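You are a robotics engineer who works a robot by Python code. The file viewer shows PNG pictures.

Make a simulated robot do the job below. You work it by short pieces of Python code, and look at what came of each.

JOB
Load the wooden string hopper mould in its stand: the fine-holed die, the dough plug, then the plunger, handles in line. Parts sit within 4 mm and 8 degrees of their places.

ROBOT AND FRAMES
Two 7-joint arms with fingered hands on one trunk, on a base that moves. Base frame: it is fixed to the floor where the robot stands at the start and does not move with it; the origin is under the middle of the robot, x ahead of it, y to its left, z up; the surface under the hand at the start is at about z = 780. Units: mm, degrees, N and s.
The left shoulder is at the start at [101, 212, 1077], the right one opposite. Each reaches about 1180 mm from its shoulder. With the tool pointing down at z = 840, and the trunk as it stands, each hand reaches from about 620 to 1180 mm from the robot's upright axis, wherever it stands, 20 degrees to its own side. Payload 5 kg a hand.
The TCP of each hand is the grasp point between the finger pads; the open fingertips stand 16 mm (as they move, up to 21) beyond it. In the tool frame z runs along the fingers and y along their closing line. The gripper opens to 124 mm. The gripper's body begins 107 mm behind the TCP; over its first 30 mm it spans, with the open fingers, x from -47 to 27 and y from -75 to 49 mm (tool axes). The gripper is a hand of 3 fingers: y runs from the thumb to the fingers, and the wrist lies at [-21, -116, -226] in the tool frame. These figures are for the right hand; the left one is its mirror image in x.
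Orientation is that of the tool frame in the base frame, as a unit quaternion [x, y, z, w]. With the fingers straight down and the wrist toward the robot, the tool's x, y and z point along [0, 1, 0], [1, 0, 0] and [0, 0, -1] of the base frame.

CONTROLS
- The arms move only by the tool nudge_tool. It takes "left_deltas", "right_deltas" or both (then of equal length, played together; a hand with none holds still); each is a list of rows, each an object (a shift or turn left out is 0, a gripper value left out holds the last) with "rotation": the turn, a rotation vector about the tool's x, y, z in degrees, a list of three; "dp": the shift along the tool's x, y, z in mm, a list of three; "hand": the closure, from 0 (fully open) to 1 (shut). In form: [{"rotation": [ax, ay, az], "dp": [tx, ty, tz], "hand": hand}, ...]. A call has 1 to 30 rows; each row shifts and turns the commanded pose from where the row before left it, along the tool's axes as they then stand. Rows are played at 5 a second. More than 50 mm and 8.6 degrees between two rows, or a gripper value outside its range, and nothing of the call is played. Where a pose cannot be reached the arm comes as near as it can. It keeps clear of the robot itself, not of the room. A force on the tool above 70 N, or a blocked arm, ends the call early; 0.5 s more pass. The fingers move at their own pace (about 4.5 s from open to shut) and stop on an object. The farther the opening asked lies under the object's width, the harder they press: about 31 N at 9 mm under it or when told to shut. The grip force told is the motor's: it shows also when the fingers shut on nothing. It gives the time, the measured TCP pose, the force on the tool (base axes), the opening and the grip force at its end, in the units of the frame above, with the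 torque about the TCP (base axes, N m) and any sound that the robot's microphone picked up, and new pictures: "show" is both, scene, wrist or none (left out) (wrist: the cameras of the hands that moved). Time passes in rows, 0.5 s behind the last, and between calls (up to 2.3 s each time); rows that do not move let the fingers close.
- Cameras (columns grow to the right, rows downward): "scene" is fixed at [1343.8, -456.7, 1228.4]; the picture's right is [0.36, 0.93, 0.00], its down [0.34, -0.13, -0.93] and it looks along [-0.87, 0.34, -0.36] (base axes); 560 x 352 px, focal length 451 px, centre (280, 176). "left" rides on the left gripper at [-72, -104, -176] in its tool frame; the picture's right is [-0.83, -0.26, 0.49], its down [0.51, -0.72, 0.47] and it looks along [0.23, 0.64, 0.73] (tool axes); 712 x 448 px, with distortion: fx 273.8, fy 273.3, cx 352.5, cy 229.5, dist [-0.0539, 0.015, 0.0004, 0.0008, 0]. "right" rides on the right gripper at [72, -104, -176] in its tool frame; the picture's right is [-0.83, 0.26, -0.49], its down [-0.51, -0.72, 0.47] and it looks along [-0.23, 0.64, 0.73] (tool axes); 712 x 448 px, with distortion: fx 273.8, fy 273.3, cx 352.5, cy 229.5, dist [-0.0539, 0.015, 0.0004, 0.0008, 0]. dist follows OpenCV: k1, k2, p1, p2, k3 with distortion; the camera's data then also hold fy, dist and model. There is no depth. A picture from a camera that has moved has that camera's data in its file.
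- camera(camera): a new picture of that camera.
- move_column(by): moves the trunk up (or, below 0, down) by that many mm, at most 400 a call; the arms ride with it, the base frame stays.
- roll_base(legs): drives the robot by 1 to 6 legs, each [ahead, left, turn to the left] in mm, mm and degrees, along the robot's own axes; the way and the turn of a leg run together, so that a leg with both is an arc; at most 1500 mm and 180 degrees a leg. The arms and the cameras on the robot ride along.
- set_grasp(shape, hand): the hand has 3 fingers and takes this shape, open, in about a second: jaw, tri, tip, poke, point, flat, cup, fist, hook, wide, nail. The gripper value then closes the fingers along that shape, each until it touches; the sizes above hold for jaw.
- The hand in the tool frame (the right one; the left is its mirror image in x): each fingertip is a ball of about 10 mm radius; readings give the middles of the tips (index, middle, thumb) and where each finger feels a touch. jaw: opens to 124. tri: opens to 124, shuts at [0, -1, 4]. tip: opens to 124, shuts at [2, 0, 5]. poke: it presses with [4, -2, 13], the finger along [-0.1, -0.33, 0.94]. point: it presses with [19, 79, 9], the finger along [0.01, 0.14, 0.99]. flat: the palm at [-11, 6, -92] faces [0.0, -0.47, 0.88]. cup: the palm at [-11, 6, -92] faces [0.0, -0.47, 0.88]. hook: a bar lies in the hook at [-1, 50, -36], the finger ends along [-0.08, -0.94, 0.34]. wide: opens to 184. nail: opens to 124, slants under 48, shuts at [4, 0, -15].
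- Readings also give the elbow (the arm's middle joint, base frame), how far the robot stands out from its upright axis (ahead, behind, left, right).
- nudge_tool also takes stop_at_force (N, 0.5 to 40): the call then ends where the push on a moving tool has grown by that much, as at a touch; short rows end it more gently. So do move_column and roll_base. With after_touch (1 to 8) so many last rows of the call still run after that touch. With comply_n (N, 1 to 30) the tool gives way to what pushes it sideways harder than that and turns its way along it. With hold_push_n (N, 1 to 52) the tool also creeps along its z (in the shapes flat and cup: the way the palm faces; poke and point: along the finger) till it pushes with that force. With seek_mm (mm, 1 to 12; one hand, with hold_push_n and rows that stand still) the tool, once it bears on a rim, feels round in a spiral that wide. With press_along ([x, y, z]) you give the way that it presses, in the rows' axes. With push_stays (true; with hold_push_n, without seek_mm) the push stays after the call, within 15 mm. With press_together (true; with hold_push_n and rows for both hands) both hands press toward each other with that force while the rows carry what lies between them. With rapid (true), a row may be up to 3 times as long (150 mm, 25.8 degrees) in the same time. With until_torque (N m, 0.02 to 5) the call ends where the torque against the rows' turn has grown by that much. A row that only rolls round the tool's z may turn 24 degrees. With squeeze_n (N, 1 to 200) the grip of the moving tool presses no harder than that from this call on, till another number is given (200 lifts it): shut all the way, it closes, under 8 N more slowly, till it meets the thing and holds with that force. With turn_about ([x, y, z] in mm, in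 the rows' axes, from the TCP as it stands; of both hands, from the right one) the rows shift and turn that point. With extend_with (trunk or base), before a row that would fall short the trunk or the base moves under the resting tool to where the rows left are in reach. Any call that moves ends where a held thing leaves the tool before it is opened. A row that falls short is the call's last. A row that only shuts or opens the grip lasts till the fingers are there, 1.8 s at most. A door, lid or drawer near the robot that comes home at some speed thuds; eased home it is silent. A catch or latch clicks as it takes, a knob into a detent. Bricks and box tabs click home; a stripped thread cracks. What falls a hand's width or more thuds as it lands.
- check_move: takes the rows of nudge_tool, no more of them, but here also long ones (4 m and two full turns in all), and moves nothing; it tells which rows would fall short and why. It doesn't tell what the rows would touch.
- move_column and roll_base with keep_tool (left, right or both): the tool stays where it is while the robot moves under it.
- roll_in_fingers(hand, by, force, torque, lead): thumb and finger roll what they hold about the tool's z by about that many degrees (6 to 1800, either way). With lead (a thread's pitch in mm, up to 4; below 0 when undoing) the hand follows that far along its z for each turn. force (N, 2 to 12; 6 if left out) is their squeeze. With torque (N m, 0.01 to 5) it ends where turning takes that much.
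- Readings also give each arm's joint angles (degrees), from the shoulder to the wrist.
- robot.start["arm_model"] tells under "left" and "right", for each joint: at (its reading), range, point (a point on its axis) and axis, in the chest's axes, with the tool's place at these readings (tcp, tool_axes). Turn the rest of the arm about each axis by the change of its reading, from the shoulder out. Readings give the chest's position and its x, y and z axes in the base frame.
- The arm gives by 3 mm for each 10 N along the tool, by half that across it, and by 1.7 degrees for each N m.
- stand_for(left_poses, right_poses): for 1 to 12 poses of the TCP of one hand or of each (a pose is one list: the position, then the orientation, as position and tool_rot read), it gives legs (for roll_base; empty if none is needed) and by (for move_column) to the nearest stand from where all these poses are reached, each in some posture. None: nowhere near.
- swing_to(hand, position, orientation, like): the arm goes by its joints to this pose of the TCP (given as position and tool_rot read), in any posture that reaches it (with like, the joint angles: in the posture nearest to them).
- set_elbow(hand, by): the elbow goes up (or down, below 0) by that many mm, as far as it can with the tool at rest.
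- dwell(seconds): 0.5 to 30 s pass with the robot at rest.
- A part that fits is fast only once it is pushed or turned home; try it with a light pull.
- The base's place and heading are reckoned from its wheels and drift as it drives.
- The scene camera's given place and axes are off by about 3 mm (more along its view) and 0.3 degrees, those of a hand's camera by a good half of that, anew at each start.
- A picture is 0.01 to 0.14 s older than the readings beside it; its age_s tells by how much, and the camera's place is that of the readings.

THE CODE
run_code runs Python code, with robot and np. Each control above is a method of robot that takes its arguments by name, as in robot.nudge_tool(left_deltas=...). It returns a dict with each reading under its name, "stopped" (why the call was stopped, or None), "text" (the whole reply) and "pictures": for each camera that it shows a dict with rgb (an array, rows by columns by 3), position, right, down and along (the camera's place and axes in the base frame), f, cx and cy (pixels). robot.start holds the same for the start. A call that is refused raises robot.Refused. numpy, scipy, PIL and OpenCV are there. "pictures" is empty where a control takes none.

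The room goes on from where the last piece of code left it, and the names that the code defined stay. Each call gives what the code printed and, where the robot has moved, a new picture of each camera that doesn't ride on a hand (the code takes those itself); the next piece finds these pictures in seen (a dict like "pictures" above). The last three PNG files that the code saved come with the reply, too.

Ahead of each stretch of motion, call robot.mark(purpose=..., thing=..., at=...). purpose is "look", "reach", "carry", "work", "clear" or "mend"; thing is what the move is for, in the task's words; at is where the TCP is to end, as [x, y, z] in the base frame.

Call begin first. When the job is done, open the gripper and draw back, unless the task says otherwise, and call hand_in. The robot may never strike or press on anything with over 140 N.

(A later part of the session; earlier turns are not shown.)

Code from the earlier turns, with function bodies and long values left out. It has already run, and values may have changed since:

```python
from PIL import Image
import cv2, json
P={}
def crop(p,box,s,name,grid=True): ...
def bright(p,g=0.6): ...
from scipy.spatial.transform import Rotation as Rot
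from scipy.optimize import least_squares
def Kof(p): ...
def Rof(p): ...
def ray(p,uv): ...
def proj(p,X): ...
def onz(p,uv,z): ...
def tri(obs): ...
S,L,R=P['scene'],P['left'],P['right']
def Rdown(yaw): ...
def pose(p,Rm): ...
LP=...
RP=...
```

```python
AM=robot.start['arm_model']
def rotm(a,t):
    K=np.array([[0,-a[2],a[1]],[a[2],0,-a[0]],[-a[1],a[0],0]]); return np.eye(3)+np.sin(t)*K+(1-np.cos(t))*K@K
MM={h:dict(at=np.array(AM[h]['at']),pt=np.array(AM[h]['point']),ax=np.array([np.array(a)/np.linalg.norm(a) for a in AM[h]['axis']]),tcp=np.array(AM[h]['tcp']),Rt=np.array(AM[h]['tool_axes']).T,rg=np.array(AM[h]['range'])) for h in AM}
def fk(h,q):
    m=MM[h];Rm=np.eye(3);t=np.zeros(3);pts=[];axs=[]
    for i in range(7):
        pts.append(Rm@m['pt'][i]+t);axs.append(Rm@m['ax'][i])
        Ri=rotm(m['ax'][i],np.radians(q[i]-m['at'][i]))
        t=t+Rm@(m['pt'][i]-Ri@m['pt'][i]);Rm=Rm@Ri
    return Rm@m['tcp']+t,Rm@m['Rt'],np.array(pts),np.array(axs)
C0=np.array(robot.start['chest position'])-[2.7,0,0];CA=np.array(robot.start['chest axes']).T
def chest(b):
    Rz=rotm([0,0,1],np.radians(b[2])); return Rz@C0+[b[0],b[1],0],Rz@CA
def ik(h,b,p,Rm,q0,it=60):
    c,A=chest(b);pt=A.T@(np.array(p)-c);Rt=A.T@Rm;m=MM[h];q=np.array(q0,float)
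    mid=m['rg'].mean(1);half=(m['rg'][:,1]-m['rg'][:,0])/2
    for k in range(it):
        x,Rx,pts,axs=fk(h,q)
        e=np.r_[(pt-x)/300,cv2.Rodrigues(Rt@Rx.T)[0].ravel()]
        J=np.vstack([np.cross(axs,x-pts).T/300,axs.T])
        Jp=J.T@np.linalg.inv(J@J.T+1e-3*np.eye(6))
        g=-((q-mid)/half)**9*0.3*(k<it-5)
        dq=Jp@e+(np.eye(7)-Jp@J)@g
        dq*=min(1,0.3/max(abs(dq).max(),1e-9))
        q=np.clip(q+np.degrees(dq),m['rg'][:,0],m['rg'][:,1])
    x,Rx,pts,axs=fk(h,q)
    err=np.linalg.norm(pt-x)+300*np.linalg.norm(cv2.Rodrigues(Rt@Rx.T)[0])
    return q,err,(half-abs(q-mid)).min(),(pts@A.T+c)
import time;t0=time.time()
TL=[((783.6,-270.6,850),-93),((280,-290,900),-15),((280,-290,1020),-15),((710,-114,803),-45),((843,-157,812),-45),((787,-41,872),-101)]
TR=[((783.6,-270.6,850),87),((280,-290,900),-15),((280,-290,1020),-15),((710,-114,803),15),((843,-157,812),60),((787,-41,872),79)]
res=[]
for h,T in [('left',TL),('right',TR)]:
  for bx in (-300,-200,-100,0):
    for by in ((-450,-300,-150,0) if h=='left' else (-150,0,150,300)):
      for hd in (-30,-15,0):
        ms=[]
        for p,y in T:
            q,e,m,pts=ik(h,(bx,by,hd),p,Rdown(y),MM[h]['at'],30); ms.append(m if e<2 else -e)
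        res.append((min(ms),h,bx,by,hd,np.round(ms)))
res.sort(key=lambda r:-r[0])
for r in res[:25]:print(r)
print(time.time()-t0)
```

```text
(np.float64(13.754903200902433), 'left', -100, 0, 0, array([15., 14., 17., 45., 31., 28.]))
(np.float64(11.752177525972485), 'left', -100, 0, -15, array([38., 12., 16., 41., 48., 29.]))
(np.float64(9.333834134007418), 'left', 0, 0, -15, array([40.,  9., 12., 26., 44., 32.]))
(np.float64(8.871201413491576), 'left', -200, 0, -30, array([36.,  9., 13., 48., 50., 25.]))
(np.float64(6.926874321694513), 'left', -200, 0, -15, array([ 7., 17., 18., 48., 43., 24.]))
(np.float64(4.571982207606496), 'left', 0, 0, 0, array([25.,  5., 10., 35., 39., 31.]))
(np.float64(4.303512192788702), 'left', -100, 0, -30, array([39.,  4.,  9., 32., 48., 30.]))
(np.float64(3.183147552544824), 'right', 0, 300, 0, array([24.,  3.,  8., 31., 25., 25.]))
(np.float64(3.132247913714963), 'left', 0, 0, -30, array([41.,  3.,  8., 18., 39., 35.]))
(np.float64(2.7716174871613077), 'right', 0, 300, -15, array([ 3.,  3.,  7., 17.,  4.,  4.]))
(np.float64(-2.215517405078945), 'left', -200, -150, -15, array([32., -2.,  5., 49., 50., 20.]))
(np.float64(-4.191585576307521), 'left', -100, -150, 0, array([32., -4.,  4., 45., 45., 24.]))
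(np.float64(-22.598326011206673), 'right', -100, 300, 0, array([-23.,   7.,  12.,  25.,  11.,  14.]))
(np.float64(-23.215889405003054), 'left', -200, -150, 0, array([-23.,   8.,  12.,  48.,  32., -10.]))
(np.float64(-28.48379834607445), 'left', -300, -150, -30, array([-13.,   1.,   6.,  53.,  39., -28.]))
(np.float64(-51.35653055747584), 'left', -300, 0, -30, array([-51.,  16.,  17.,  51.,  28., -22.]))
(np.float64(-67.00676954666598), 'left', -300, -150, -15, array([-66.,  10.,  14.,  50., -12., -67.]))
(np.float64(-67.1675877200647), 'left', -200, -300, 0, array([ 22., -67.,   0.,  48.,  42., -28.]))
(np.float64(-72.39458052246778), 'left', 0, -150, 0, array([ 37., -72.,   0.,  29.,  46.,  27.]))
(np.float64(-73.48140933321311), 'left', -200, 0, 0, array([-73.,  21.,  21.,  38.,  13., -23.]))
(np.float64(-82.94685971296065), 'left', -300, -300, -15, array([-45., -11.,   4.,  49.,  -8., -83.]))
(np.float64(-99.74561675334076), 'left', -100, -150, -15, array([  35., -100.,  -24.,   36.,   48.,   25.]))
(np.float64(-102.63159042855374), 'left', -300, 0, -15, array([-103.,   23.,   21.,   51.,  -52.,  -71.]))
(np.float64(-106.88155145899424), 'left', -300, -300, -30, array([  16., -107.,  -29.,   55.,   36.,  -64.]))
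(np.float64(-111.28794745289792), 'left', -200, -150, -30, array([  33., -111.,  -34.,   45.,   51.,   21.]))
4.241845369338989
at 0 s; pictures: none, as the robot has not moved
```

```python
for b in [(-100,0,-15),(-150,0,-15),(-150,50,-15),(-130,50,-15),(-170,50,-20),(-150,60,-20),(-200,60,-25),(-180,80,-25),(-120,50,-10)]:
    print(b)
    for p,y in TL:
        q,e,m,pts=ik('left',b,p,Rdown(y),MM['left']['at'],60)
        print('  ',p,y,q.round(),round(e,1),round(m),'elbow',pts[3].round(),'wrist',pts[5].round())
    Rz=rotm([0,0,1],np.radians(b[2])); Rn=dict(R); Rn['position']=Rz@(R['position']-[2.7,0,0])+[b[0],b[1],0]
    for k in ('right','down','along'):Rn[k]=Rz@R[k]
    print('   rcam',Rn['position'],proj(Rn,[[280,-290,900],[302,-210,880],[258,-370,880]]).round().tolist(),'rtcp',Rz@[490,-487,1048]+[b[0],b[1],0])
```

```text
(-100, 0, -15)
   (783.6, -270.6, 850) -93 [113.  17. -61.  60.  90. -76. -41.] 0.0 39 elbow [520. 165. 983.] wrist [ 811. -156. 1075.]
   (280, -290, 900) -15 [148.   3. -96. 132.  74. -96. 129.] 0.0 12 elbow [ 480.   55. 1249.] wrist [ 174. -239. 1125.]
   (280, -290, 1020) -15 [154.   7. -84. 128.  86. -99. 120.] 0.0 16 elbow [ 463.   91. 1304.] wrist [ 174. -239. 1245.]
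   (710, -114, 803) -45 [102.  42. -63. 103.  59. -70.  26.] 0.0 41 elbow [463. 377. 935.] wrist [ 643.  -17. 1028.]
   (843, -157, 812) -45 [107.  30. -62.  77.  62. -67.  11.] 0.0 48 elbow [502. 277. 951.] wrist [ 776.  -60. 1037.]
   (787, -41, 872) -101 [112.  38. -62.  72. 104. -84. -55.] 0.0 31 elbow [495. 340. 997.] wrist [ 830.   69. 1097.]
   rcam [ 165.47 -501.81 1223.3 ] [[-52.0, 222.0], [-185.0, 179.0], [63.0, 277.0]] rtcp [ 247.26 -597.23 1048.  ]
(-150, 0, -15)
   (783.6, -270.6, 850) -93 [116.  11. -60.  45.  91. -77. -50.] 0.0 34 elbow [ 470.  118. 1006.] wrist [ 811. -156. 1075.]
   (280, -290, 900) -15 [146.   8. -97. 130.  71. -94. 122.] 0.0 14 elbow [ 445.   94. 1233.] wrist [ 174. -239. 1125.]
   (280, -290, 1020) -15 [153.  11. -86. 126.  82. -98. 114.] 0.0 17 elbow [ 427.  122. 1288.] wrist [ 174. -239. 1245.]
   (710, -114, 803) -45 [103.  40. -62.  95.  60. -68.  20.] 0.0 47 elbow [423. 356. 936.] wrist [ 643.  -17. 1028.]
   (843, -157, 812) -45 [109.  26. -61.  65.  64. -65.   3.] 0.0 49 elbow [461. 242. 961.] wrist [ 776.  -60. 1037.]
   (787, -41, 872) -101 [116.  33. -63.  59. 104. -86. -62.] 0.0 29 elbow [ 460.  298. 1013.] wrist [ 830.   69. 1097.]
   rcam [ 115.47 -501.81 1223.3 ] [[-2.0, 179.0], [-103.0, 141.0], [92.0, 233.0]] rtcp [ 197.26 -597.23 1048.  ]
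(-150, 50, -15)
   (783.6, -270.6, 850) -93 [118.   4. -60.  36.  90. -76. -53.] 0.0 27 elbow [ 462.  111. 1023.] wrist [ 811. -156. 1075.]
   (280, -290, 900) -15 [146.   3. -97. 123.  71. -94. 121.] 0.0 21 elbow [ 436.  102. 1230.] wrist [ 174. -239. 1125.]
   (280, -290, 1020) -15 [152.   5. -87. 119.  81. -98. 113.] 0.0 17 elbow [ 419.  127. 1287.] wrist [ 174. -239. 1245.]
   (710, -114, 803) -45 [105.  35. -64.  92.  58. -69.  22.] 0.0 46 elbow [438. 365. 938.] wrist [ 643.  -17. 1028.]
   (843, -157, 812) -45 [111.  21. -62.  61.  63. -64.   4.] 0.0 44 elbow [466. 248. 966.] wrist [ 776.  -60. 1037.]
   (787, -41, 872) -101 [116.  28. -63.  56. 102. -85. -61.] 0.0 30 elbow [ 468.  310. 1013.] wrist [ 830.   69. 1097.]
   rcam [ 115.47 -451.81 1223.3 ] [[65.0, 198.0], [-17.0, 165.0], [144.0, 247.0]] rtcp [ 197.26 -547.23 1048.  ]
(-130, 50, -15)
   (783.6, -270.6, 850) -93 [116.   7. -61.  44.  89. -75. -48.] 0.0 30 elbow [ 485.  137. 1008.] wrist [ 811. -156. 1075.]
   (280, -290, 900) -15 [146.   1. -96. 124.  72. -94. 123.] 0.0 20 elbow [ 450.   89. 1236.] wrist [ 174. -239. 1125.]
   (280, -290, 1020) -15 [153.   4. -86. 120.  82. -98. 115.] 0.0 17 elbow [ 433.  116. 1293.] wrist [ 174. -239. 1245.]
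   (710, -114, 803) -45 [104.  36. -64.  96.  58. -69.  25.] 0.0 46 elbow [455. 373. 936.] wrist [ 643.  -17. 1028.]
   (843, -157, 812) -45 [110.  22. -62.  66.  62. -65.   8.] 0.0 45 elbow [484. 264. 961.] wrist [ 776.  -60. 1037.]
   (787, -41, 872) -101 [115.  31. -62.  62. 102. -84. -58.] 0.0 31 elbow [ 484.  329. 1006.] wrist [ 830.   69. 1097.]
   rcam [ 135.47 -451.81 1223.3 ] [[52.0, 213.0], [-35.0, 179.0], [136.0, 263.0]] rtcp [ 217.26 -547.23 1048.  ]
(-170, 50, -20)
   (783.6, -270.6, 850) -93 [117.  10. -58.  36.  89. -77. -53.] 0.0 33 elbow [ 458.  106. 1019.] wrist [ 811. -156. 1075.]
   (280, -290, 900) -15 [146.  10. -98. 125.  70. -94. 120.] 0.0 19 elbow [ 436.  102. 1228.] wrist [ 174. -239. 1125.]
   (280, -290, 1020) -15 [152.  12. -88. 121.  81. -98. 113.] 0.0 17 elbow [ 419.  128. 1284.] wrist [ 174. -239. 1245.]
   (710, -114, 803) -45 [103.  40. -61.  92.  59. -68.  21.] 0.0 47 elbow [431. 361. 940.] wrist [ 643.  -17. 1028.]
   (843, -157, 812) -45 [110.  26. -60.  61.  63. -64.   3.] 0.0 49 elbow [461. 243. 966.] wrist [ 776.  -60. 1037.]
   (787, -41, 872) -101 [115.  34. -61.  55. 102. -85. -62.] 0.0 30 elbow [ 463.  301. 1014.] wrist [ 830.   69. 1097.]
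   rcam [  50.72 -473.03 1223.3 ] [[46.0, 150.0], [-44.0, 120.0], [129.0, 198.0]] rtcp [ 123.89 -575.22 1048.  ]
(-150, 60, -20)
   (783.6, -270.6, 850) -93 [116.  12. -59.  43.  89. -76. -49.] 0.0 35 elbow [ 480.  131. 1008.] wrist [ 811. -156. 1075.]
   (280, -290, 900) -15 [146.   7. -98. 124.  72. -94. 123.] 0.0 20 elbow [ 448.   91. 1234.] wrist [ 174. -239. 1125.]
   (280, -290, 1020) -15 [153.   9. -88. 121.  82. -98. 115.] 0.0 17 elbow [ 431.  118. 1290.] wrist [ 174. -239. 1245.]
   (710, -114, 803) -45 [103.  40. -62.  95.  58. -69.  24.] 0.0 46 elbow [450. 372. 939.] wrist [ 643.  -17. 1028.]
   (843, -157, 812) -45 [109.  27. -61.  65.  62. -65.   7.] 0.0 50 elbow [479. 260. 962.] wrist [ 776.  -60. 1037.]
   (787, -41, 872) -101 [114.  35. -61.  61. 102. -84. -58.] 0.0 31 elbow [ 479.  323. 1007.] wrist [ 830.   69. 1097.]
   rcam [  70.72 -463.03 1223.3 ] [[48.0, 167.0], [-43.0, 137.0], [132.0, 214.0]] rtcp [ 143.89 -565.22 1048.  ]
(-200, 60, -25)
   (783.6, -270.6, 850) -93 [119.  13. -56.  28.  88. -78. -58.] 0.0 26 elbow [ 438.   79. 1033.] wrist [ 811. -156. 1075.]
   (280, -290, 900) -15 [ 145.   16. -100.  125.   69.  -94.  118.] 0.0 19 elbow [ 426.  112. 1219.] wrist [ 174. -239. 1125.]
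   (280, -290, 1020) -15 [152.  18. -90. 121.  80. -98. 111.] 0.0 17 elbow [ 409.  135. 1275.] wrist [ 174. -239. 1245.]
   (710, -114, 803) -45 [102.  45. -59.  90.  61. -67.  19.] 0.0 48 elbow [417. 354. 944.] wrist [ 643.  -17. 1028.]
   (843, -157, 812) -45 [110.  30. -58.  57.  64. -64.   0.] 0.0 51 elbow [446. 228. 971.] wrist [ 776.  -60. 1037.]
   (787, -41, 872) -101 [116.  37. -60.  50. 102. -86. -65.] 0.0 29 elbow [ 450.  282. 1020.] wrist [ 830.   69. 1097.]
   rcam [ -25.7  -480.28 1223.3 ] [[36.0, 104.0], [-60.0, 75.0], [120.0, 150.0]] rtcp [  38.28 -588.45 1048.  ]
(-180, 80, -25)
   (783.6, -270.6, 850) -93 [117.  14. -56.  35.  88. -77. -53.] 0.0 33 elbow [ 459.  107. 1021.] wrist [ 811. -156. 1075.]
   (280, -290, 900) -15 [146.  13. -99. 123.  71. -94. 120.] 0.0 21 elbow [ 437.  103. 1226.] wrist [ 174. -239. 1125.]
   (280, -290, 1020) -15 [152.  14. -90. 119.  81. -98. 113.] 0.0 17 elbow [ 420.  127. 1282.] wrist [ 174. -239. 1245.]
   (710, -114, 803) -45 [102.  44. -60.  92.  59. -68.  23.] 0.0 47 elbow [439. 366. 943.] wrist [ 643.  -17. 1028.]
   (843, -157, 812) -45 [109.  30. -59.  61.  63. -64.   4.] 0.0 51 elbow [465. 247. 967.] wrist [ 776.  -60. 1037.]
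   (787, -41, 872) -101 [115.  38. -60.  56. 101. -85. -61.] 0.0 30 elbow [ 467.  308. 1012.] wrist [ 830.   69. 1097.]
   rcam [  -5.7  -460.28 1223.3 ] [[53.0, 122.0], [-39.0, 96.0], [135.0, 166.0]] rtcp [  58.28 -568.45 1048.  ]
(-120, 50, -10)
   (783.6, -270.6, 850) -93 [118.   0. -63.  39.  91. -75. -50.] 0.0 23 elbow [ 476.  129. 1020.] wrist [ 811. -156. 1075.]
   (280, -290, 900) -15 [146.  -4. -95. 122.  72. -94. 122.] 0.0 19 elbow [ 443.   95. 1233.] wrist [ 174. -239. 1125.]
   (280, -290, 1020) -15 [153.  -1. -84. 118.  82. -98. 114.] 0.0 17 elbow [ 426.  122. 1291.] wrist [ 174. -239. 1245.]
   (710, -114, 803) -45 [106.  29. -66.  94.  57. -69.  24.] 0.0 46 elbow [453. 372. 936.] wrist [ 643.  -17. 1028.]
   (843, -157, 812) -45 [111.  16. -64.  63.  62. -65.   7.] 0.0 39 elbow [480. 261. 965.] wrist [ 776.  -60. 1037.]
   (787, -41, 872) -101 [116.  24. -64.  59. 102. -84. -58.] 0.0 31 elbow [ 481.  326. 1009.] wrist [ 830.   69. 1097.]
   rcam [ 188.19 -426.76 1223.3 ] [[68.0, 260.0], [-10.0, 219.0], [149.0, 312.0]] rtcp [ 277.99 -514.69 1048.  ]
at 0 s; pictures: none, as the robot has not moved
```

```python
robot.mark(purpose='reach',thing='string hopper mould',at=[532,-121,1115])
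r=robot.roll_base(legs=[[-162,33,-20]]); print(r['text']); last=r
def cam(c): return robot.camera(camera=c)['pictures'][c]
def show(p,name,s=2,g=1):
    im=Image.fromarray(bright(p,g)['rgb']); im.resize((im.width*s,im.height*s),Image.LANCZOS).save(name)
L1,R1,S1=cam('left'),cam('right'),cam('scene')
show(L1,'a.png');show(R1,'b.png',g=0.75)
```

```text
t: 2.1
left_position: [532.5, -120.0, 1115.3]
left_tool_rot: [0.819, 0.574, 0.0, 0.0]
left_contact_force: [1.0, -0.4, 0.0]
left_ft_torque: [0.02, 0.03, 0.0]
left_grip_width: 123.5
left_grip_force: 0.0
left_shape: jaw
left_fingertips: [[-9.1, 71.2, 4.2], [16.3, 71.9, 4.4], [-0.1, -72.1, 2.1]]
left_joint angles: [123.7, 30.8, -50.7, 112.5, 62.3, -115.2, 63.5]
left_elbow: [488.4, 287.3, 1078.1]
right_position: [146.0, -565.2, 1045.9]
right_tool_rot: [0.818, 0.575, 0.0, 0.0]
right_contact_force: [0.3, 0.1, 0.4]
right_ft_torque: [0.0, 0.0, -0.04]
right_grip_width: 123.9
right_grip_force: 0.1
right_shape: jaw
right_fingertips: [[8.9, 71.5, 4.6], [-16.6, 72.5, 4.2], [-0.7, -71.9, 2.6]]
right_joint angles: [27.7, 73.4, 52.1, 130.7, 84.4, -101.1, 27.6]
right_elbow: [-283.7, -614.8, 966.4]
trunk travel left (down, up): [-265.0, 298.0]
robot x, y, heading: [-154.1, 60.8, -19.8]
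stands out: [803.0, 298.0, 524.0, 764.0]
chest position: [-74.1, 32.3, 1088.9]
chest axes: [[0.7546, -0.2716, -0.5973], [0.3387, 0.9409, 0.0], [0.562, -0.2023, 0.802]]
at 2 s; pictures: scene, a.png, b.png
```

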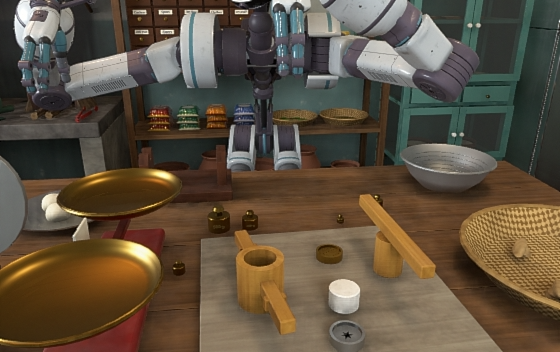

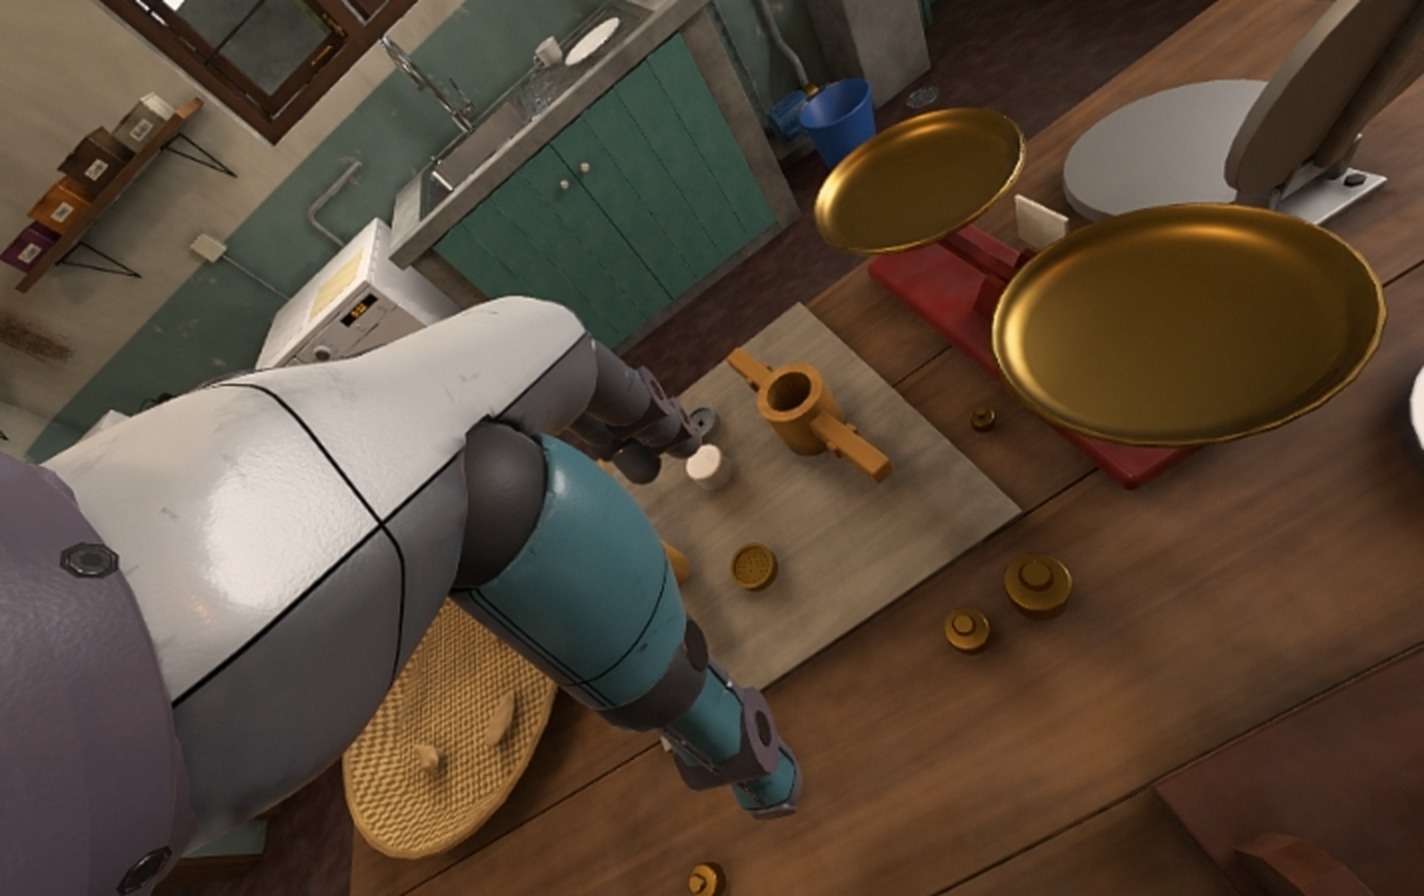

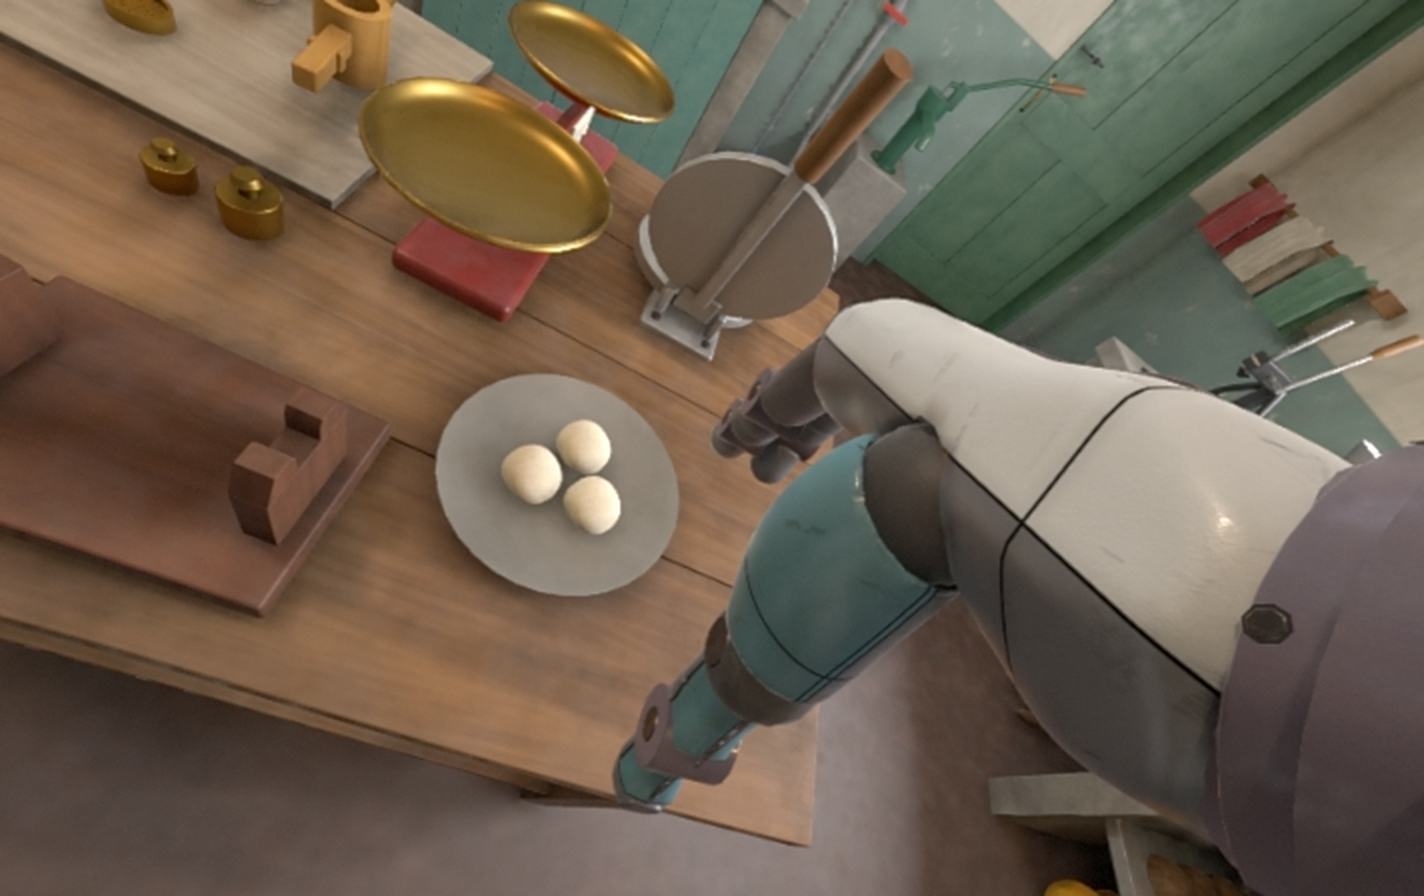

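```python
crop(bright(R1,0.6),(0,110,210,320),6,'a.png')
crop(bright(R1,0.6),(100,185,200,285),12,'b.png')
crop(bright(L1,0.5),(560,310,712,448),8,'c.png')
```

```text
at 2 s; pictures: a.png, b.png, c.png
```

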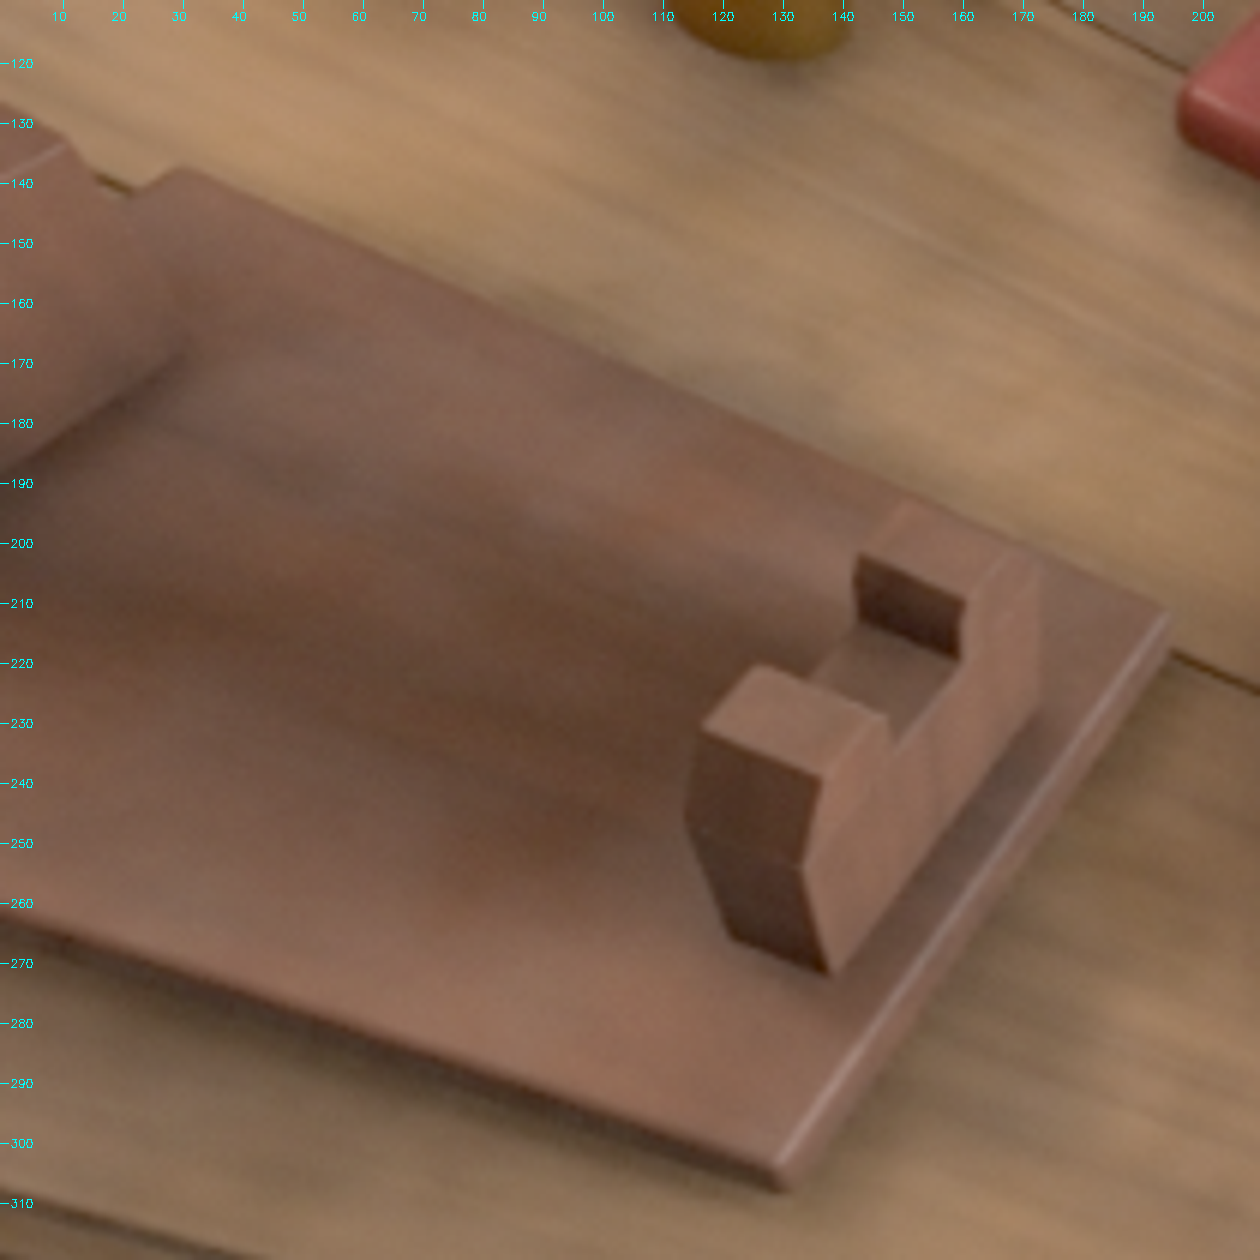

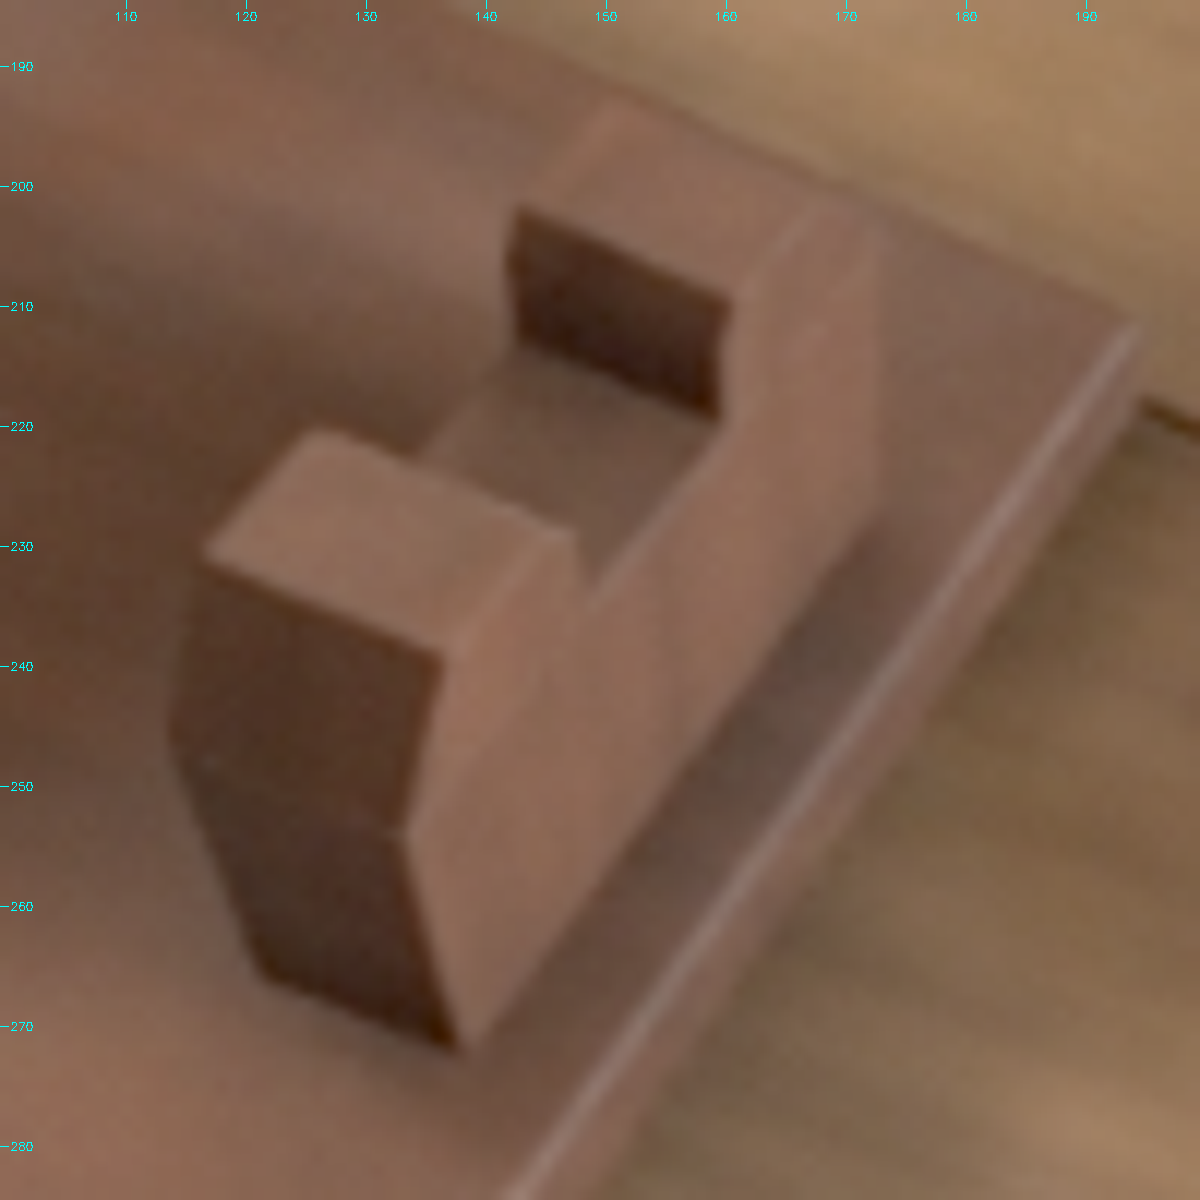

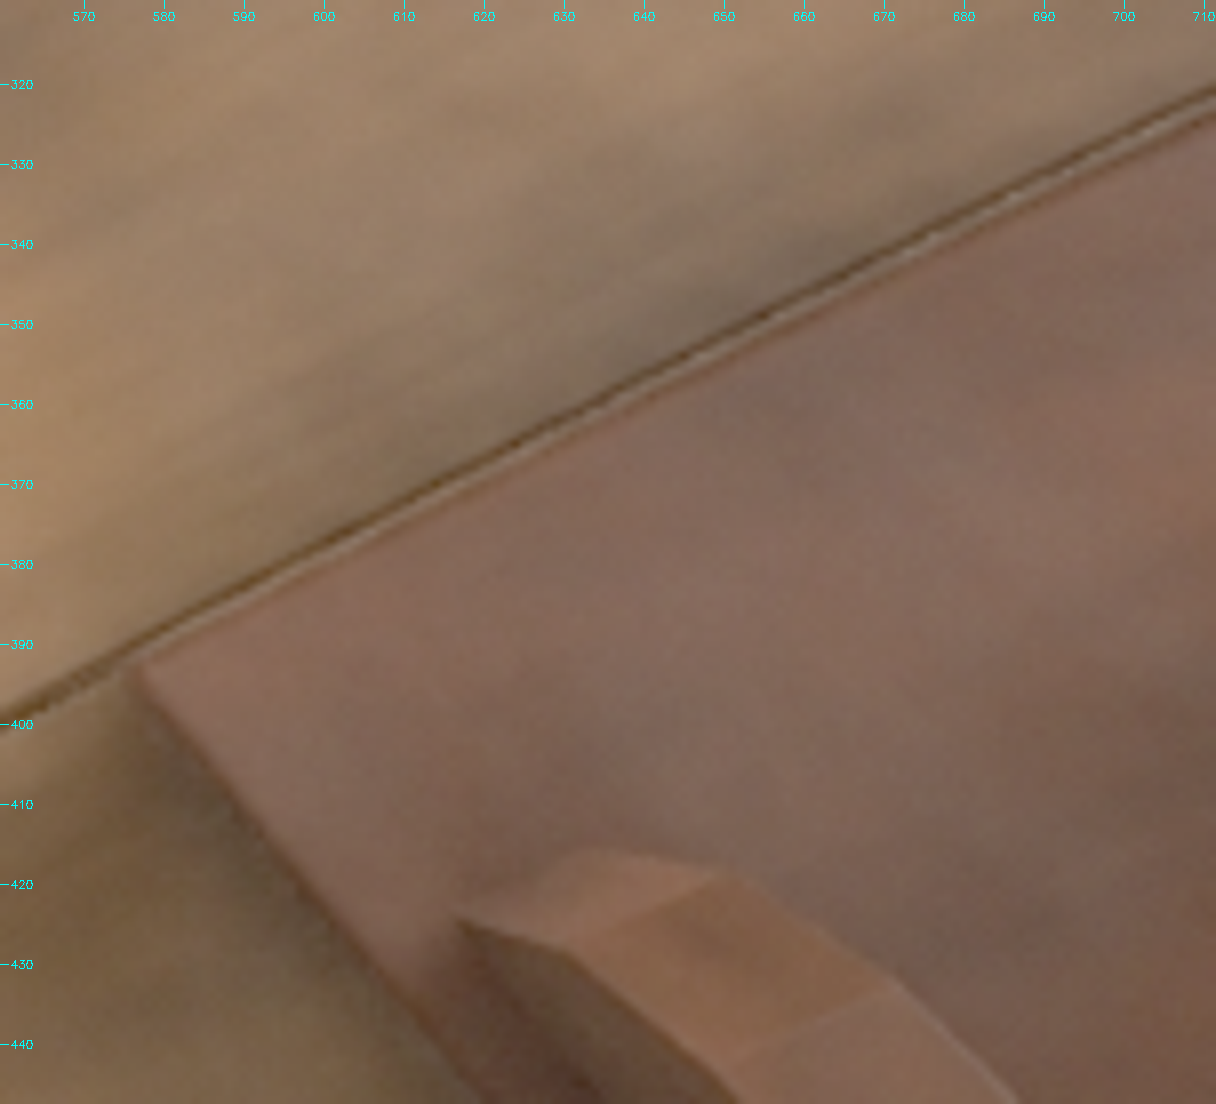

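```python
from scipy.ndimage import map_coordinates, gaussian_filter
V={'S':(S,'s',0),'L0':(L,'l',1),'R0':(R,'r',1),'L1':(L1,'l',0),'R1':(R1,'r',0)}
par={};pri={}
def addp(n,v,s): par[n]=float(v);pri[n]=(float(v),s)
for c,sp,sr in (('s',4,0.3),('l',1.5,0.15),('r',1.5,0.15)):
    for i in range(3): addp(f'{c}t{i}',0,sp);addp(f'{c}r{i}',0,sr)
addp('ox',0,4);addp('oy',0,4);addp('oh',0,0.4)
def addview(n,p=None,c='l'):
    if p is not None: V[n]=(p,c,0)
    for i in range(3): addp(f'{n}_t{i}',0,0.4);addp(f'{n}_r{i}',0,0.06)
for n in list(V): addview(n)
def corr(p,c,q=None,old=0,n=None):
    q=q or par
    Rc=Rof(p).T; t=np.array([q[f'{c}t{i}'] for i in range(3)]); w=np.array([q[f'{c}r{i}'] for i in range(3)])
    if n: t=t+[q[f'{n}_t{i}'] for i in range(3)]; w=w+[q[f'{n}_r{i}'] for i in range(3)]
    pos=p['position']+Rc@t; Rc=Rc@cv2.Rodrigues(np.radians(w))[0]
    if old:
        Rz=rotm([0,0,1],np.radians(q['oh'])); pos=Rz@pos+[q['ox'],q['oy'],0]; Rc=Rz@Rc
    o=dict(p);o['position']=pos;o['right'],o['down'],o['along']=Rc.T;return o
def cv_(n,q=None): return corr(V[n][0],V[n][1],q,V[n][2],n)
for k,v in dict(sx=275,sy=-297,sh=75,A=110,B=75,zb=798,ai=72,ao=94,wb=40,zs=850,wt=30,zt=875,nt=15,nb=12,zn=855,ztab=780).items(): addp(k,v,30)
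def SP(q,a,b,z):
    h=np.radians(q['sh']); g=lambda s:(-q[s[1:]] if s[0]=='-' else q[s]) if isinstance(s,str) else s
    a,b,z=g(a),g(b),g(z)
    return np.array([q['sx']+a*np.cos(h)+b*np.sin(h),q['sy']+a*np.sin(h)-b*np.cos(h),z])
PO=[]
def so(v,spec,uv,s=0.6): PO.append((v,(lambda q,sp=spec.split():SP(q,*sp)),np.array(uv,float),s,spec))
for sp,uv in [('A B zb',(29.5,137)),('-A B zb',(194.5,211.3)),('-A -B zb',(129,304.2)),('-ao -wb zb',(138.3,272.3)),('-ao -wb zs',(133.3,254)),('-ao -wt zt',(137,239)),('-ao -nt zt',(146,228.5)),('-ao nb zn',(160.3,220)),('-ao nt zt',(161,209.3)),('-ao wt zt',(168.5,201)),('-ao wb zb',(173,226.5)),('-ai -wb zb',(121.5,266)),('-ai -wb zs',(113.3,246)),('-ai -wt zt',(116.2,230.5)),('-ai -nt zt',(125.5,220.5)),('-ai nb zn',(143,213)),('-ai nt zt',(142.5,201.5)),('-ai wt zt',(150.3,193.3)),('ai wb zb',(31,167))]: so('R1',sp,uv)
for sp,uv in [('A B zb',(576.3,392.5)),('ao wb zb',(616.5,424.3)),('ai wb zb',(633,415.5)),('ao wb zs',(630.5,428.3)),('ai wb zs',(650.5,418.5)),('ao wt zt',(649.5,442.3)),('ai wt zt',(670.5,432.3))]: so('L1',sp,uv)
for sp,uv in [('A B zb',(232,191)),('A B ztab',(232.3,199.5)),('ao wb zb',(226.3,184.3)),('ai wb zb',(217,184.5)),('ao wb zs',(225.5,161.3)),('ai wb zs',(216.3,161.5)),('ao -wt zt',(224.5,144.5)),('ai -wt zt',(216.5,144.7)),('-ai -wt zt',(150.8,146.7)),('-ao -wt zt',(142,147))]: so('S',sp,uv)
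def freept(n,X,obs):
    for i in range(3): addp(f'{n}{i}',X[i],50)
    for v,uv in obs: PO.append((v,(lambda q,n=n:np.array([q[f'{n}{i}'] for i in range(3)])),np.array(uv,float),0.7,n))
freept('mc1_',(944,-398,794),[('L0',(606,119)),('R0',(320.5,145)),('L1',(399.8,151)),('R1',(246.3,31))])
freept('mc2_',(561,-319,793),[('S',(200.5,238.7)),('R0',(187.5,249)),('L1',(511.3,256)),('R1',(165.8,101))])
EO=[]
def solve(free=None,verbose=True):
    names=free or list(par)
    def f(x):
        q=dict(par);q.update(zip(names,x));cs={n:cv_(n,q) for n in V};out=[[(q[n]-pri[n][0])/pri[n][1] for n in names]]
        for v in V:
            o=[k for k in PO if k[0]==v]
            if o: out.append(((proj(cs[v],[k[1](q) for k in o])-np.array([k[2] for k in o]))/np.array([[k[3]] for k in o])).ravel())
        for v,fn,idx,uv,nr,s,nm in EO: out.append(((proj(cs[v],fn(q)[idx])-uv)*nr).sum(1)/s)
        return np.concatenate(out)
    r=least_squares(f,[par[n] for n in names],loss='soft_l1',x_scale=[min(pri[n][1],3) for n in names],max_nfev=12);par.update(zip(names,r.x))
    sd=np.sqrt(np.diag(np.linalg.inv(r.jac.T@r.jac)))
    if verbose: print('rms',np.sqrt((r.fun**2).mean()).round(2),' '.join(f'{n}={par[n]:.2f}({s:.1f})' for n,s in zip(names,sd) if '_t' not in n and '_r' not in n))
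solve()
for k in PO:
    e=proj(cv_(k[0]),k[1](par))[0]-k[2]
    if abs(e).max()>0.9: print(k[0],k[4],e)
```

```text
rms 1.05 st0=0.65(3.4) sr0=-0.26(0.2) st1=1.14(3.9) sr1=0.13(0.2) st2=0.72(3.9) sr2=-0.09(0.3) lt0=0.71(1.6) lr0=0.05(0.1) lt1=-1.03(1.7) lr1=0.04(0.1) lt2=0.34(1.4) lr2=-0.06(0.2) rt0=-0.37(1.4) rr0=-0.04(0.1) rt1=1.17(2.0) rr1=0.03(0.1) rt2=0.26(1.4) rr2=-0.06(0.2) ox=-0.28(2.8) oy=0.33(3.1) oh=0.10(0.2) sx=277.03(1.6) sy=-294.25(1.5) sh=76.84(0.4) A=112.85(0.9) B=80.63(0.9) zb=797.47(3.4) ai=78.68(0.8) ao=99.95(0.8) wb=39.28(0.5) zs=854.31(3.5) wt=29.68(0.4) zt=879.56(3.0) nt=15.14(0.4) nb=13.70(0.9) zn=855.09(3.7) ztab=779.06(9.2) mc1_0=944.38(5.6) mc1_1=-397.66(3.1) mc1_2=794.41(4.2) mc2_0=560.78(3.4) mc2_1=-316.84(2.0) mc2_2=791.04(5.8)
R1 A B zb [1.49 1.19]
R1 -A B zb [-0.32 -1.48]
R1 -ao wt zt [-1.32 -0.14]
R1 -ao wb zb [-1.53 -0.19]
R1 -ai -wb zs [1.37 1.4 ]
R1 ai wb zb [2.81 2.24]
L1 A B zb [-0.06  1.04]
S A B ztab [ 0.07 -1.87]
S ao wb zs [-0.37  1.3 ]
S ai wb zs [-0.03  1.51]
S ai -wt zt [-1.03 -0.27]
L1 mc1_ [ 1.74 -0.34]
R1 mc1_ [ 0.73 -0.9 ]
S mc2_ [ 0.23 -2.77]
L1 mc2_ [ 1.2  -1.65]
R1 mc2_ [ 1.8  -1.47]
at 2 s; pictures: none, as the robot has not moved
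```

```python
PO=[k for k in PO if not (k[4] in('mc2_',) or (k[0]=='R1' and k[4]=='ai wb zb'))]
for k,v in dict(mx=783.6,my=-270,mz=868.6,mh=-2.8,mro=36,mri=24.5,ml=126,mw=10.5,mt=848,mb=830,dx=710.4,dy=-114,dz=806.4,dr=23,ux=843.4,uy=-157,uz=823,ur=22.5,px=786.7,py=-40.8,ph=-10.8,pl=126,pw=10,pt=882,pb=864,pr=23,zm=792).items(): addp(k,v,20)
def circ(x,y,z,r,a0=0,a1=360,n=36):
    t=np.radians(np.linspace(a0,a1,n)); return lambda q:np.c_[q[x]+q[r]*np.cos(t),q[y]+q[r]*np.sin(t),np.full(n,q[z])]
def G(q,s): return (-q[s[1:]] if s[0]=='-' else q[s]) if isinstance(s,str) else s
def line(x,y,h,p0,p1,n=10,m=0.12):
    t=np.linspace(m,1-m,n)[:,None]
    def fn(q):
        a=np.array([G(q,s) for s in p0],float);b=np.array([G(q,s) for s in p1],float)
        return (a+(b-a)*t)@rotm([0,0,1],np.radians(q[h])).T+[q[x],q[y],0]
    return fn
def az(v,x,y): 
    d=V[v][0]['position'][:2]-[par[x],par[y]]; return np.degrees(np.arctan2(d[1],d[0])),np.linalg.norm(d)
def sil(v,x,y,r,z0,z1,sgn,n=6):
    a,d=az(v,x,y);t=np.radians(a)+sgn*np.arccos(par[r]/d)
    return lambda q:np.c_[np.full(n,q[x]+q[r]*np.cos(t)),np.full(n,q[y]+q[r]*np.sin(t)),np.linspace(z0,z1,n)]
def findedge(p,uv,w=2.5,thr=5):
    img=p['rgb'].astype(float);tg=np.gradient(uv,axis=0);tg/=np.linalg.norm(tg,axis=1)[:,None];nr=np.c_[-tg[:,1],tg[:,0]]
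    s=np.arange(-w-1,w+1.01,0.25);idx=[];out=[]
    for i in range(len(uv)):
        if not(3<uv[i,0]<img.shape[1]-4 and 3<uv[i,1]<img.shape[0]-4):continue
        pr_=0
        for k in(-0.7,0,0.7):
            xy=uv[i]+s[:,None]*nr[i]+k*tg[i];pr_=pr_+np.array([map_coordinates(img[...,c],[xy[:,1],xy[:,0]],order=1) for c in range(3)])/3
        g=np.linalg.norm(gaussian_filter(pr_,(0,2),order=(0,1),mode='nearest'),axis=0)*4
        j=4+np.argmax(g[4:-4])
        if g[j]<thr or g[j]<g[j-1] or g[j]<g[j+1]:continue
        d=0.5*(g[j-1]-g[j+1])/(g[j-1]-2*g[j]+g[j+1]-1e-9)
        idx.append(i);out.append(uv[i]+(s[j]+d*.25)*nr[i])
    return np.array(idx,int),np.array(out),nr[idx]
CUR=[]
def cyl(v,x,y,z,r,bottom=True,sides=True,zb='zm',nm=''):
    CUR.append((v,circ(x,y,z,r),nm))
    a,d=az(v,x,y)
    if bottom: CUR.append((v,circ(x,y,zb,r,a-65,a+65,12),nm))
    if sides:
        for s in(1,-1):CUR.append((v,sil(v,x,y,r,par[zb]+3,par[z]-3,s,4),nm))
def bar(v,x,y,h,l,w,t,b,segs,nm=''):
    c=rotm([0,0,1],-np.radians(par[h]))@(V[v][0]['position']-[par[x],par[y],0])
    near,far=(w,'-'+w) if c[1]>0 else ('-'+w,w)
    for a0,a1 in segs:
        CUR.append((v,line(x,y,h,(a0,far,t),(a1,far,t)),nm));CUR.append((v,line(x,y,h,(a0,near,b),(a1,near,b)),nm))
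    for e,sg in((l,1),('-'+l,-1)):
        z=b if sg*c[0]>par[l] else t
        CUR.append((v,line(x,y,h,(e,'-'+w,z),(e,w,z),5,0.25),nm))
for v in['S','L0','R0','L1']:
    CUR.append((v,circ('mx','my','mz','mri'),'m'))
    a,d=az(v,'mx','my')
    for a0 in np.arange(a+100,a+255,20):
        if min(abs((a0+10-par['mh']+90)%180-90),90)>32: CUR.append((v,circ('mx','my','mz','mro',a0,a0+17,4),'m'))
    for s in(1,-1):
        if not(v=='L0' and s==1):CUR.append((v,sil(v,'mx','my','mro',797,820 if v!='S' else 860,s),'m'))
    if v in('L0',): CUR.append((v,circ('mx','my','zm','mro',a-70,a+20,12),'m'))
    if v in('R0',): CUR.append((v,circ('mx','my','zm','mro',a-10,a+70,12),'m'))
    if v in('S',): CUR.append((v,circ('mx','my','zm','mro',a-70,a,12),'m'))
    bar(v,'mx','my','mh','ml','mw','mt','mb',[(82,'ml'),(-82,'-ml')],'m')
    cyl(v,'dx','dy','dz','dr',v in('S','R0'),v=='S',nm='d') if v in('L0',) else None
    if v!='L0':
        a,d=az(v,'dx','dy');CUR.append((v,circ('dx','dy','dz','dr',a+95,a+265,18),'d'));CUR.append((v,circ('dx','dy','zm','dr',a-85,a+85,18),'d'))
    if v!='L1':
        cyl(v,'ux','uy','uz','ur',nm='u')
        bar(v,'px','py','ph','pl','pw','pt','pb',[(50,'pl'),(-60,'-pl')],'p')
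    if v in('S','R0'):
        a,d=az(v,'px','py');CUR.append((v,circ('px','py','zm','pr',a-75,a+75,14),'p'))
        for s in(1,-1):CUR.append((v,sil(v,'px','py','pr',795,810 if(v=='S' and s==1) else 845,s),'p'))
def edges(w=2.5,only=None):
    global EO
    EO=[e for e in EO if only and e[0] not in only]
    for v,fn,nm in CUR:
        if only and v not in only: continue
        c=cv_(v);idx,uv,nr=findedge(c,proj(c,fn(par)),w)
        if len(idx):EO.append((v,fn,idx,uv,nr,0.6,nm))
def overlay(v,box,s,name,extra=[],g=0.8):
    c=cv_(v) if isinstance(v,str) else v
    crop(bright(c,g),box,s,name);a=np.array(Image.open(name)).copy()
    T=lambda u:tuple(int(round(k)) for k in(np.array(u)-box[:2]+.5)*s)
    for fn in [k[1] for k in CUR if isinstance(v,str) and k[0]==v]+extra:
        for u in proj(c,fn(par) if callable(fn) else fn):cv2.circle(a,T(u),2,(0,255,0),-1)
    for e in EO:
        if isinstance(v,str) and e[0]==v:
            for u in e[3]:cv2.circle(a,T(u),1,(255,0,0),-1)
    Image.fromarray(a).save(name)
t0=time.time();edges(3);solve(verbose=False);edges(1.5);solve();print(time.time()-t0)
overlay('S',(220,180,450,352),6,'a.png');overlay('L0',(420,120,712,360),5,'b.png');overlay('R0',(0,0,300,200),5,'c.png')
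```

```text
rms 0.7 st0=13.11(3.3) sr0=-0.08(0.1) st1=-1.54(2.2) sr1=-0.47(0.2) st2=0.64(3.2) sr2=0.09(0.1) lt0=1.03(1.6) lr0=-0.04(0.1) lt1=-1.00(1.4) lr1=0.11(0.1) lt2=1.21(1.5) lr2=0.03(0.1) rt0=-0.11(1.3) rr0=-0.16(0.1) rt1=0.17(1.4) rr1=0.05(0.1) rt2=-1.18(1.6) rr2=-0.03(0.1) ox=1.13(1.4) oy=2.36(1.6) oh=0.22(0.1) sx=276.19(1.4) sy=-293.72(1.4) sh=75.92(0.3) A=114.08(0.7) B=79.10(0.6) zb=804.01(2.2) ai=80.62(0.5) ao=101.75(0.6) wb=39.18(0.4) zs=865.00(2.1) wt=29.63(0.4) zt=886.75(2.0) nt=14.87(0.4) nb=12.60(0.8) zn=864.10(2.7) ztab=781.05(2.7) mc1_0=948.88(3.3) mc1_1=-395.80(2.4) mc1_2=790.57(2.9) mc2_0=561.00(50.0) mc2_1=-319.00(50.0) mc2_2=793.00(50.0) mx=785.54(2.1) my=-265.73(1.9) mz=867.48(1.8) mh=-2.24(0.2) mro=35.92(0.2) mri=24.51(0.1) ml=126.61(0.7) mw=9.77(0.3) mt=849.20(1.9) mb=827.61(2.0) dx=711.55(1.9) dy=-110.32(2.0) dz=803.86(2.0) dr=23.50(0.2) ux=845.24(2.2) uy=-151.84(2.1) uz=822.71(1.9) ur=22.83(0.1) px=788.37(2.1) py=-36.12(2.2) ph=-10.31(0.2) pl=127.70(0.5) pw=10.66(0.2) pt=880.61(1.9) pb=861.04(1.9) pr=23.63(0.2) zm=792.73(2.0)
21.642626762390137
at 2 s; pictures: a.png, b.png, c.png
```

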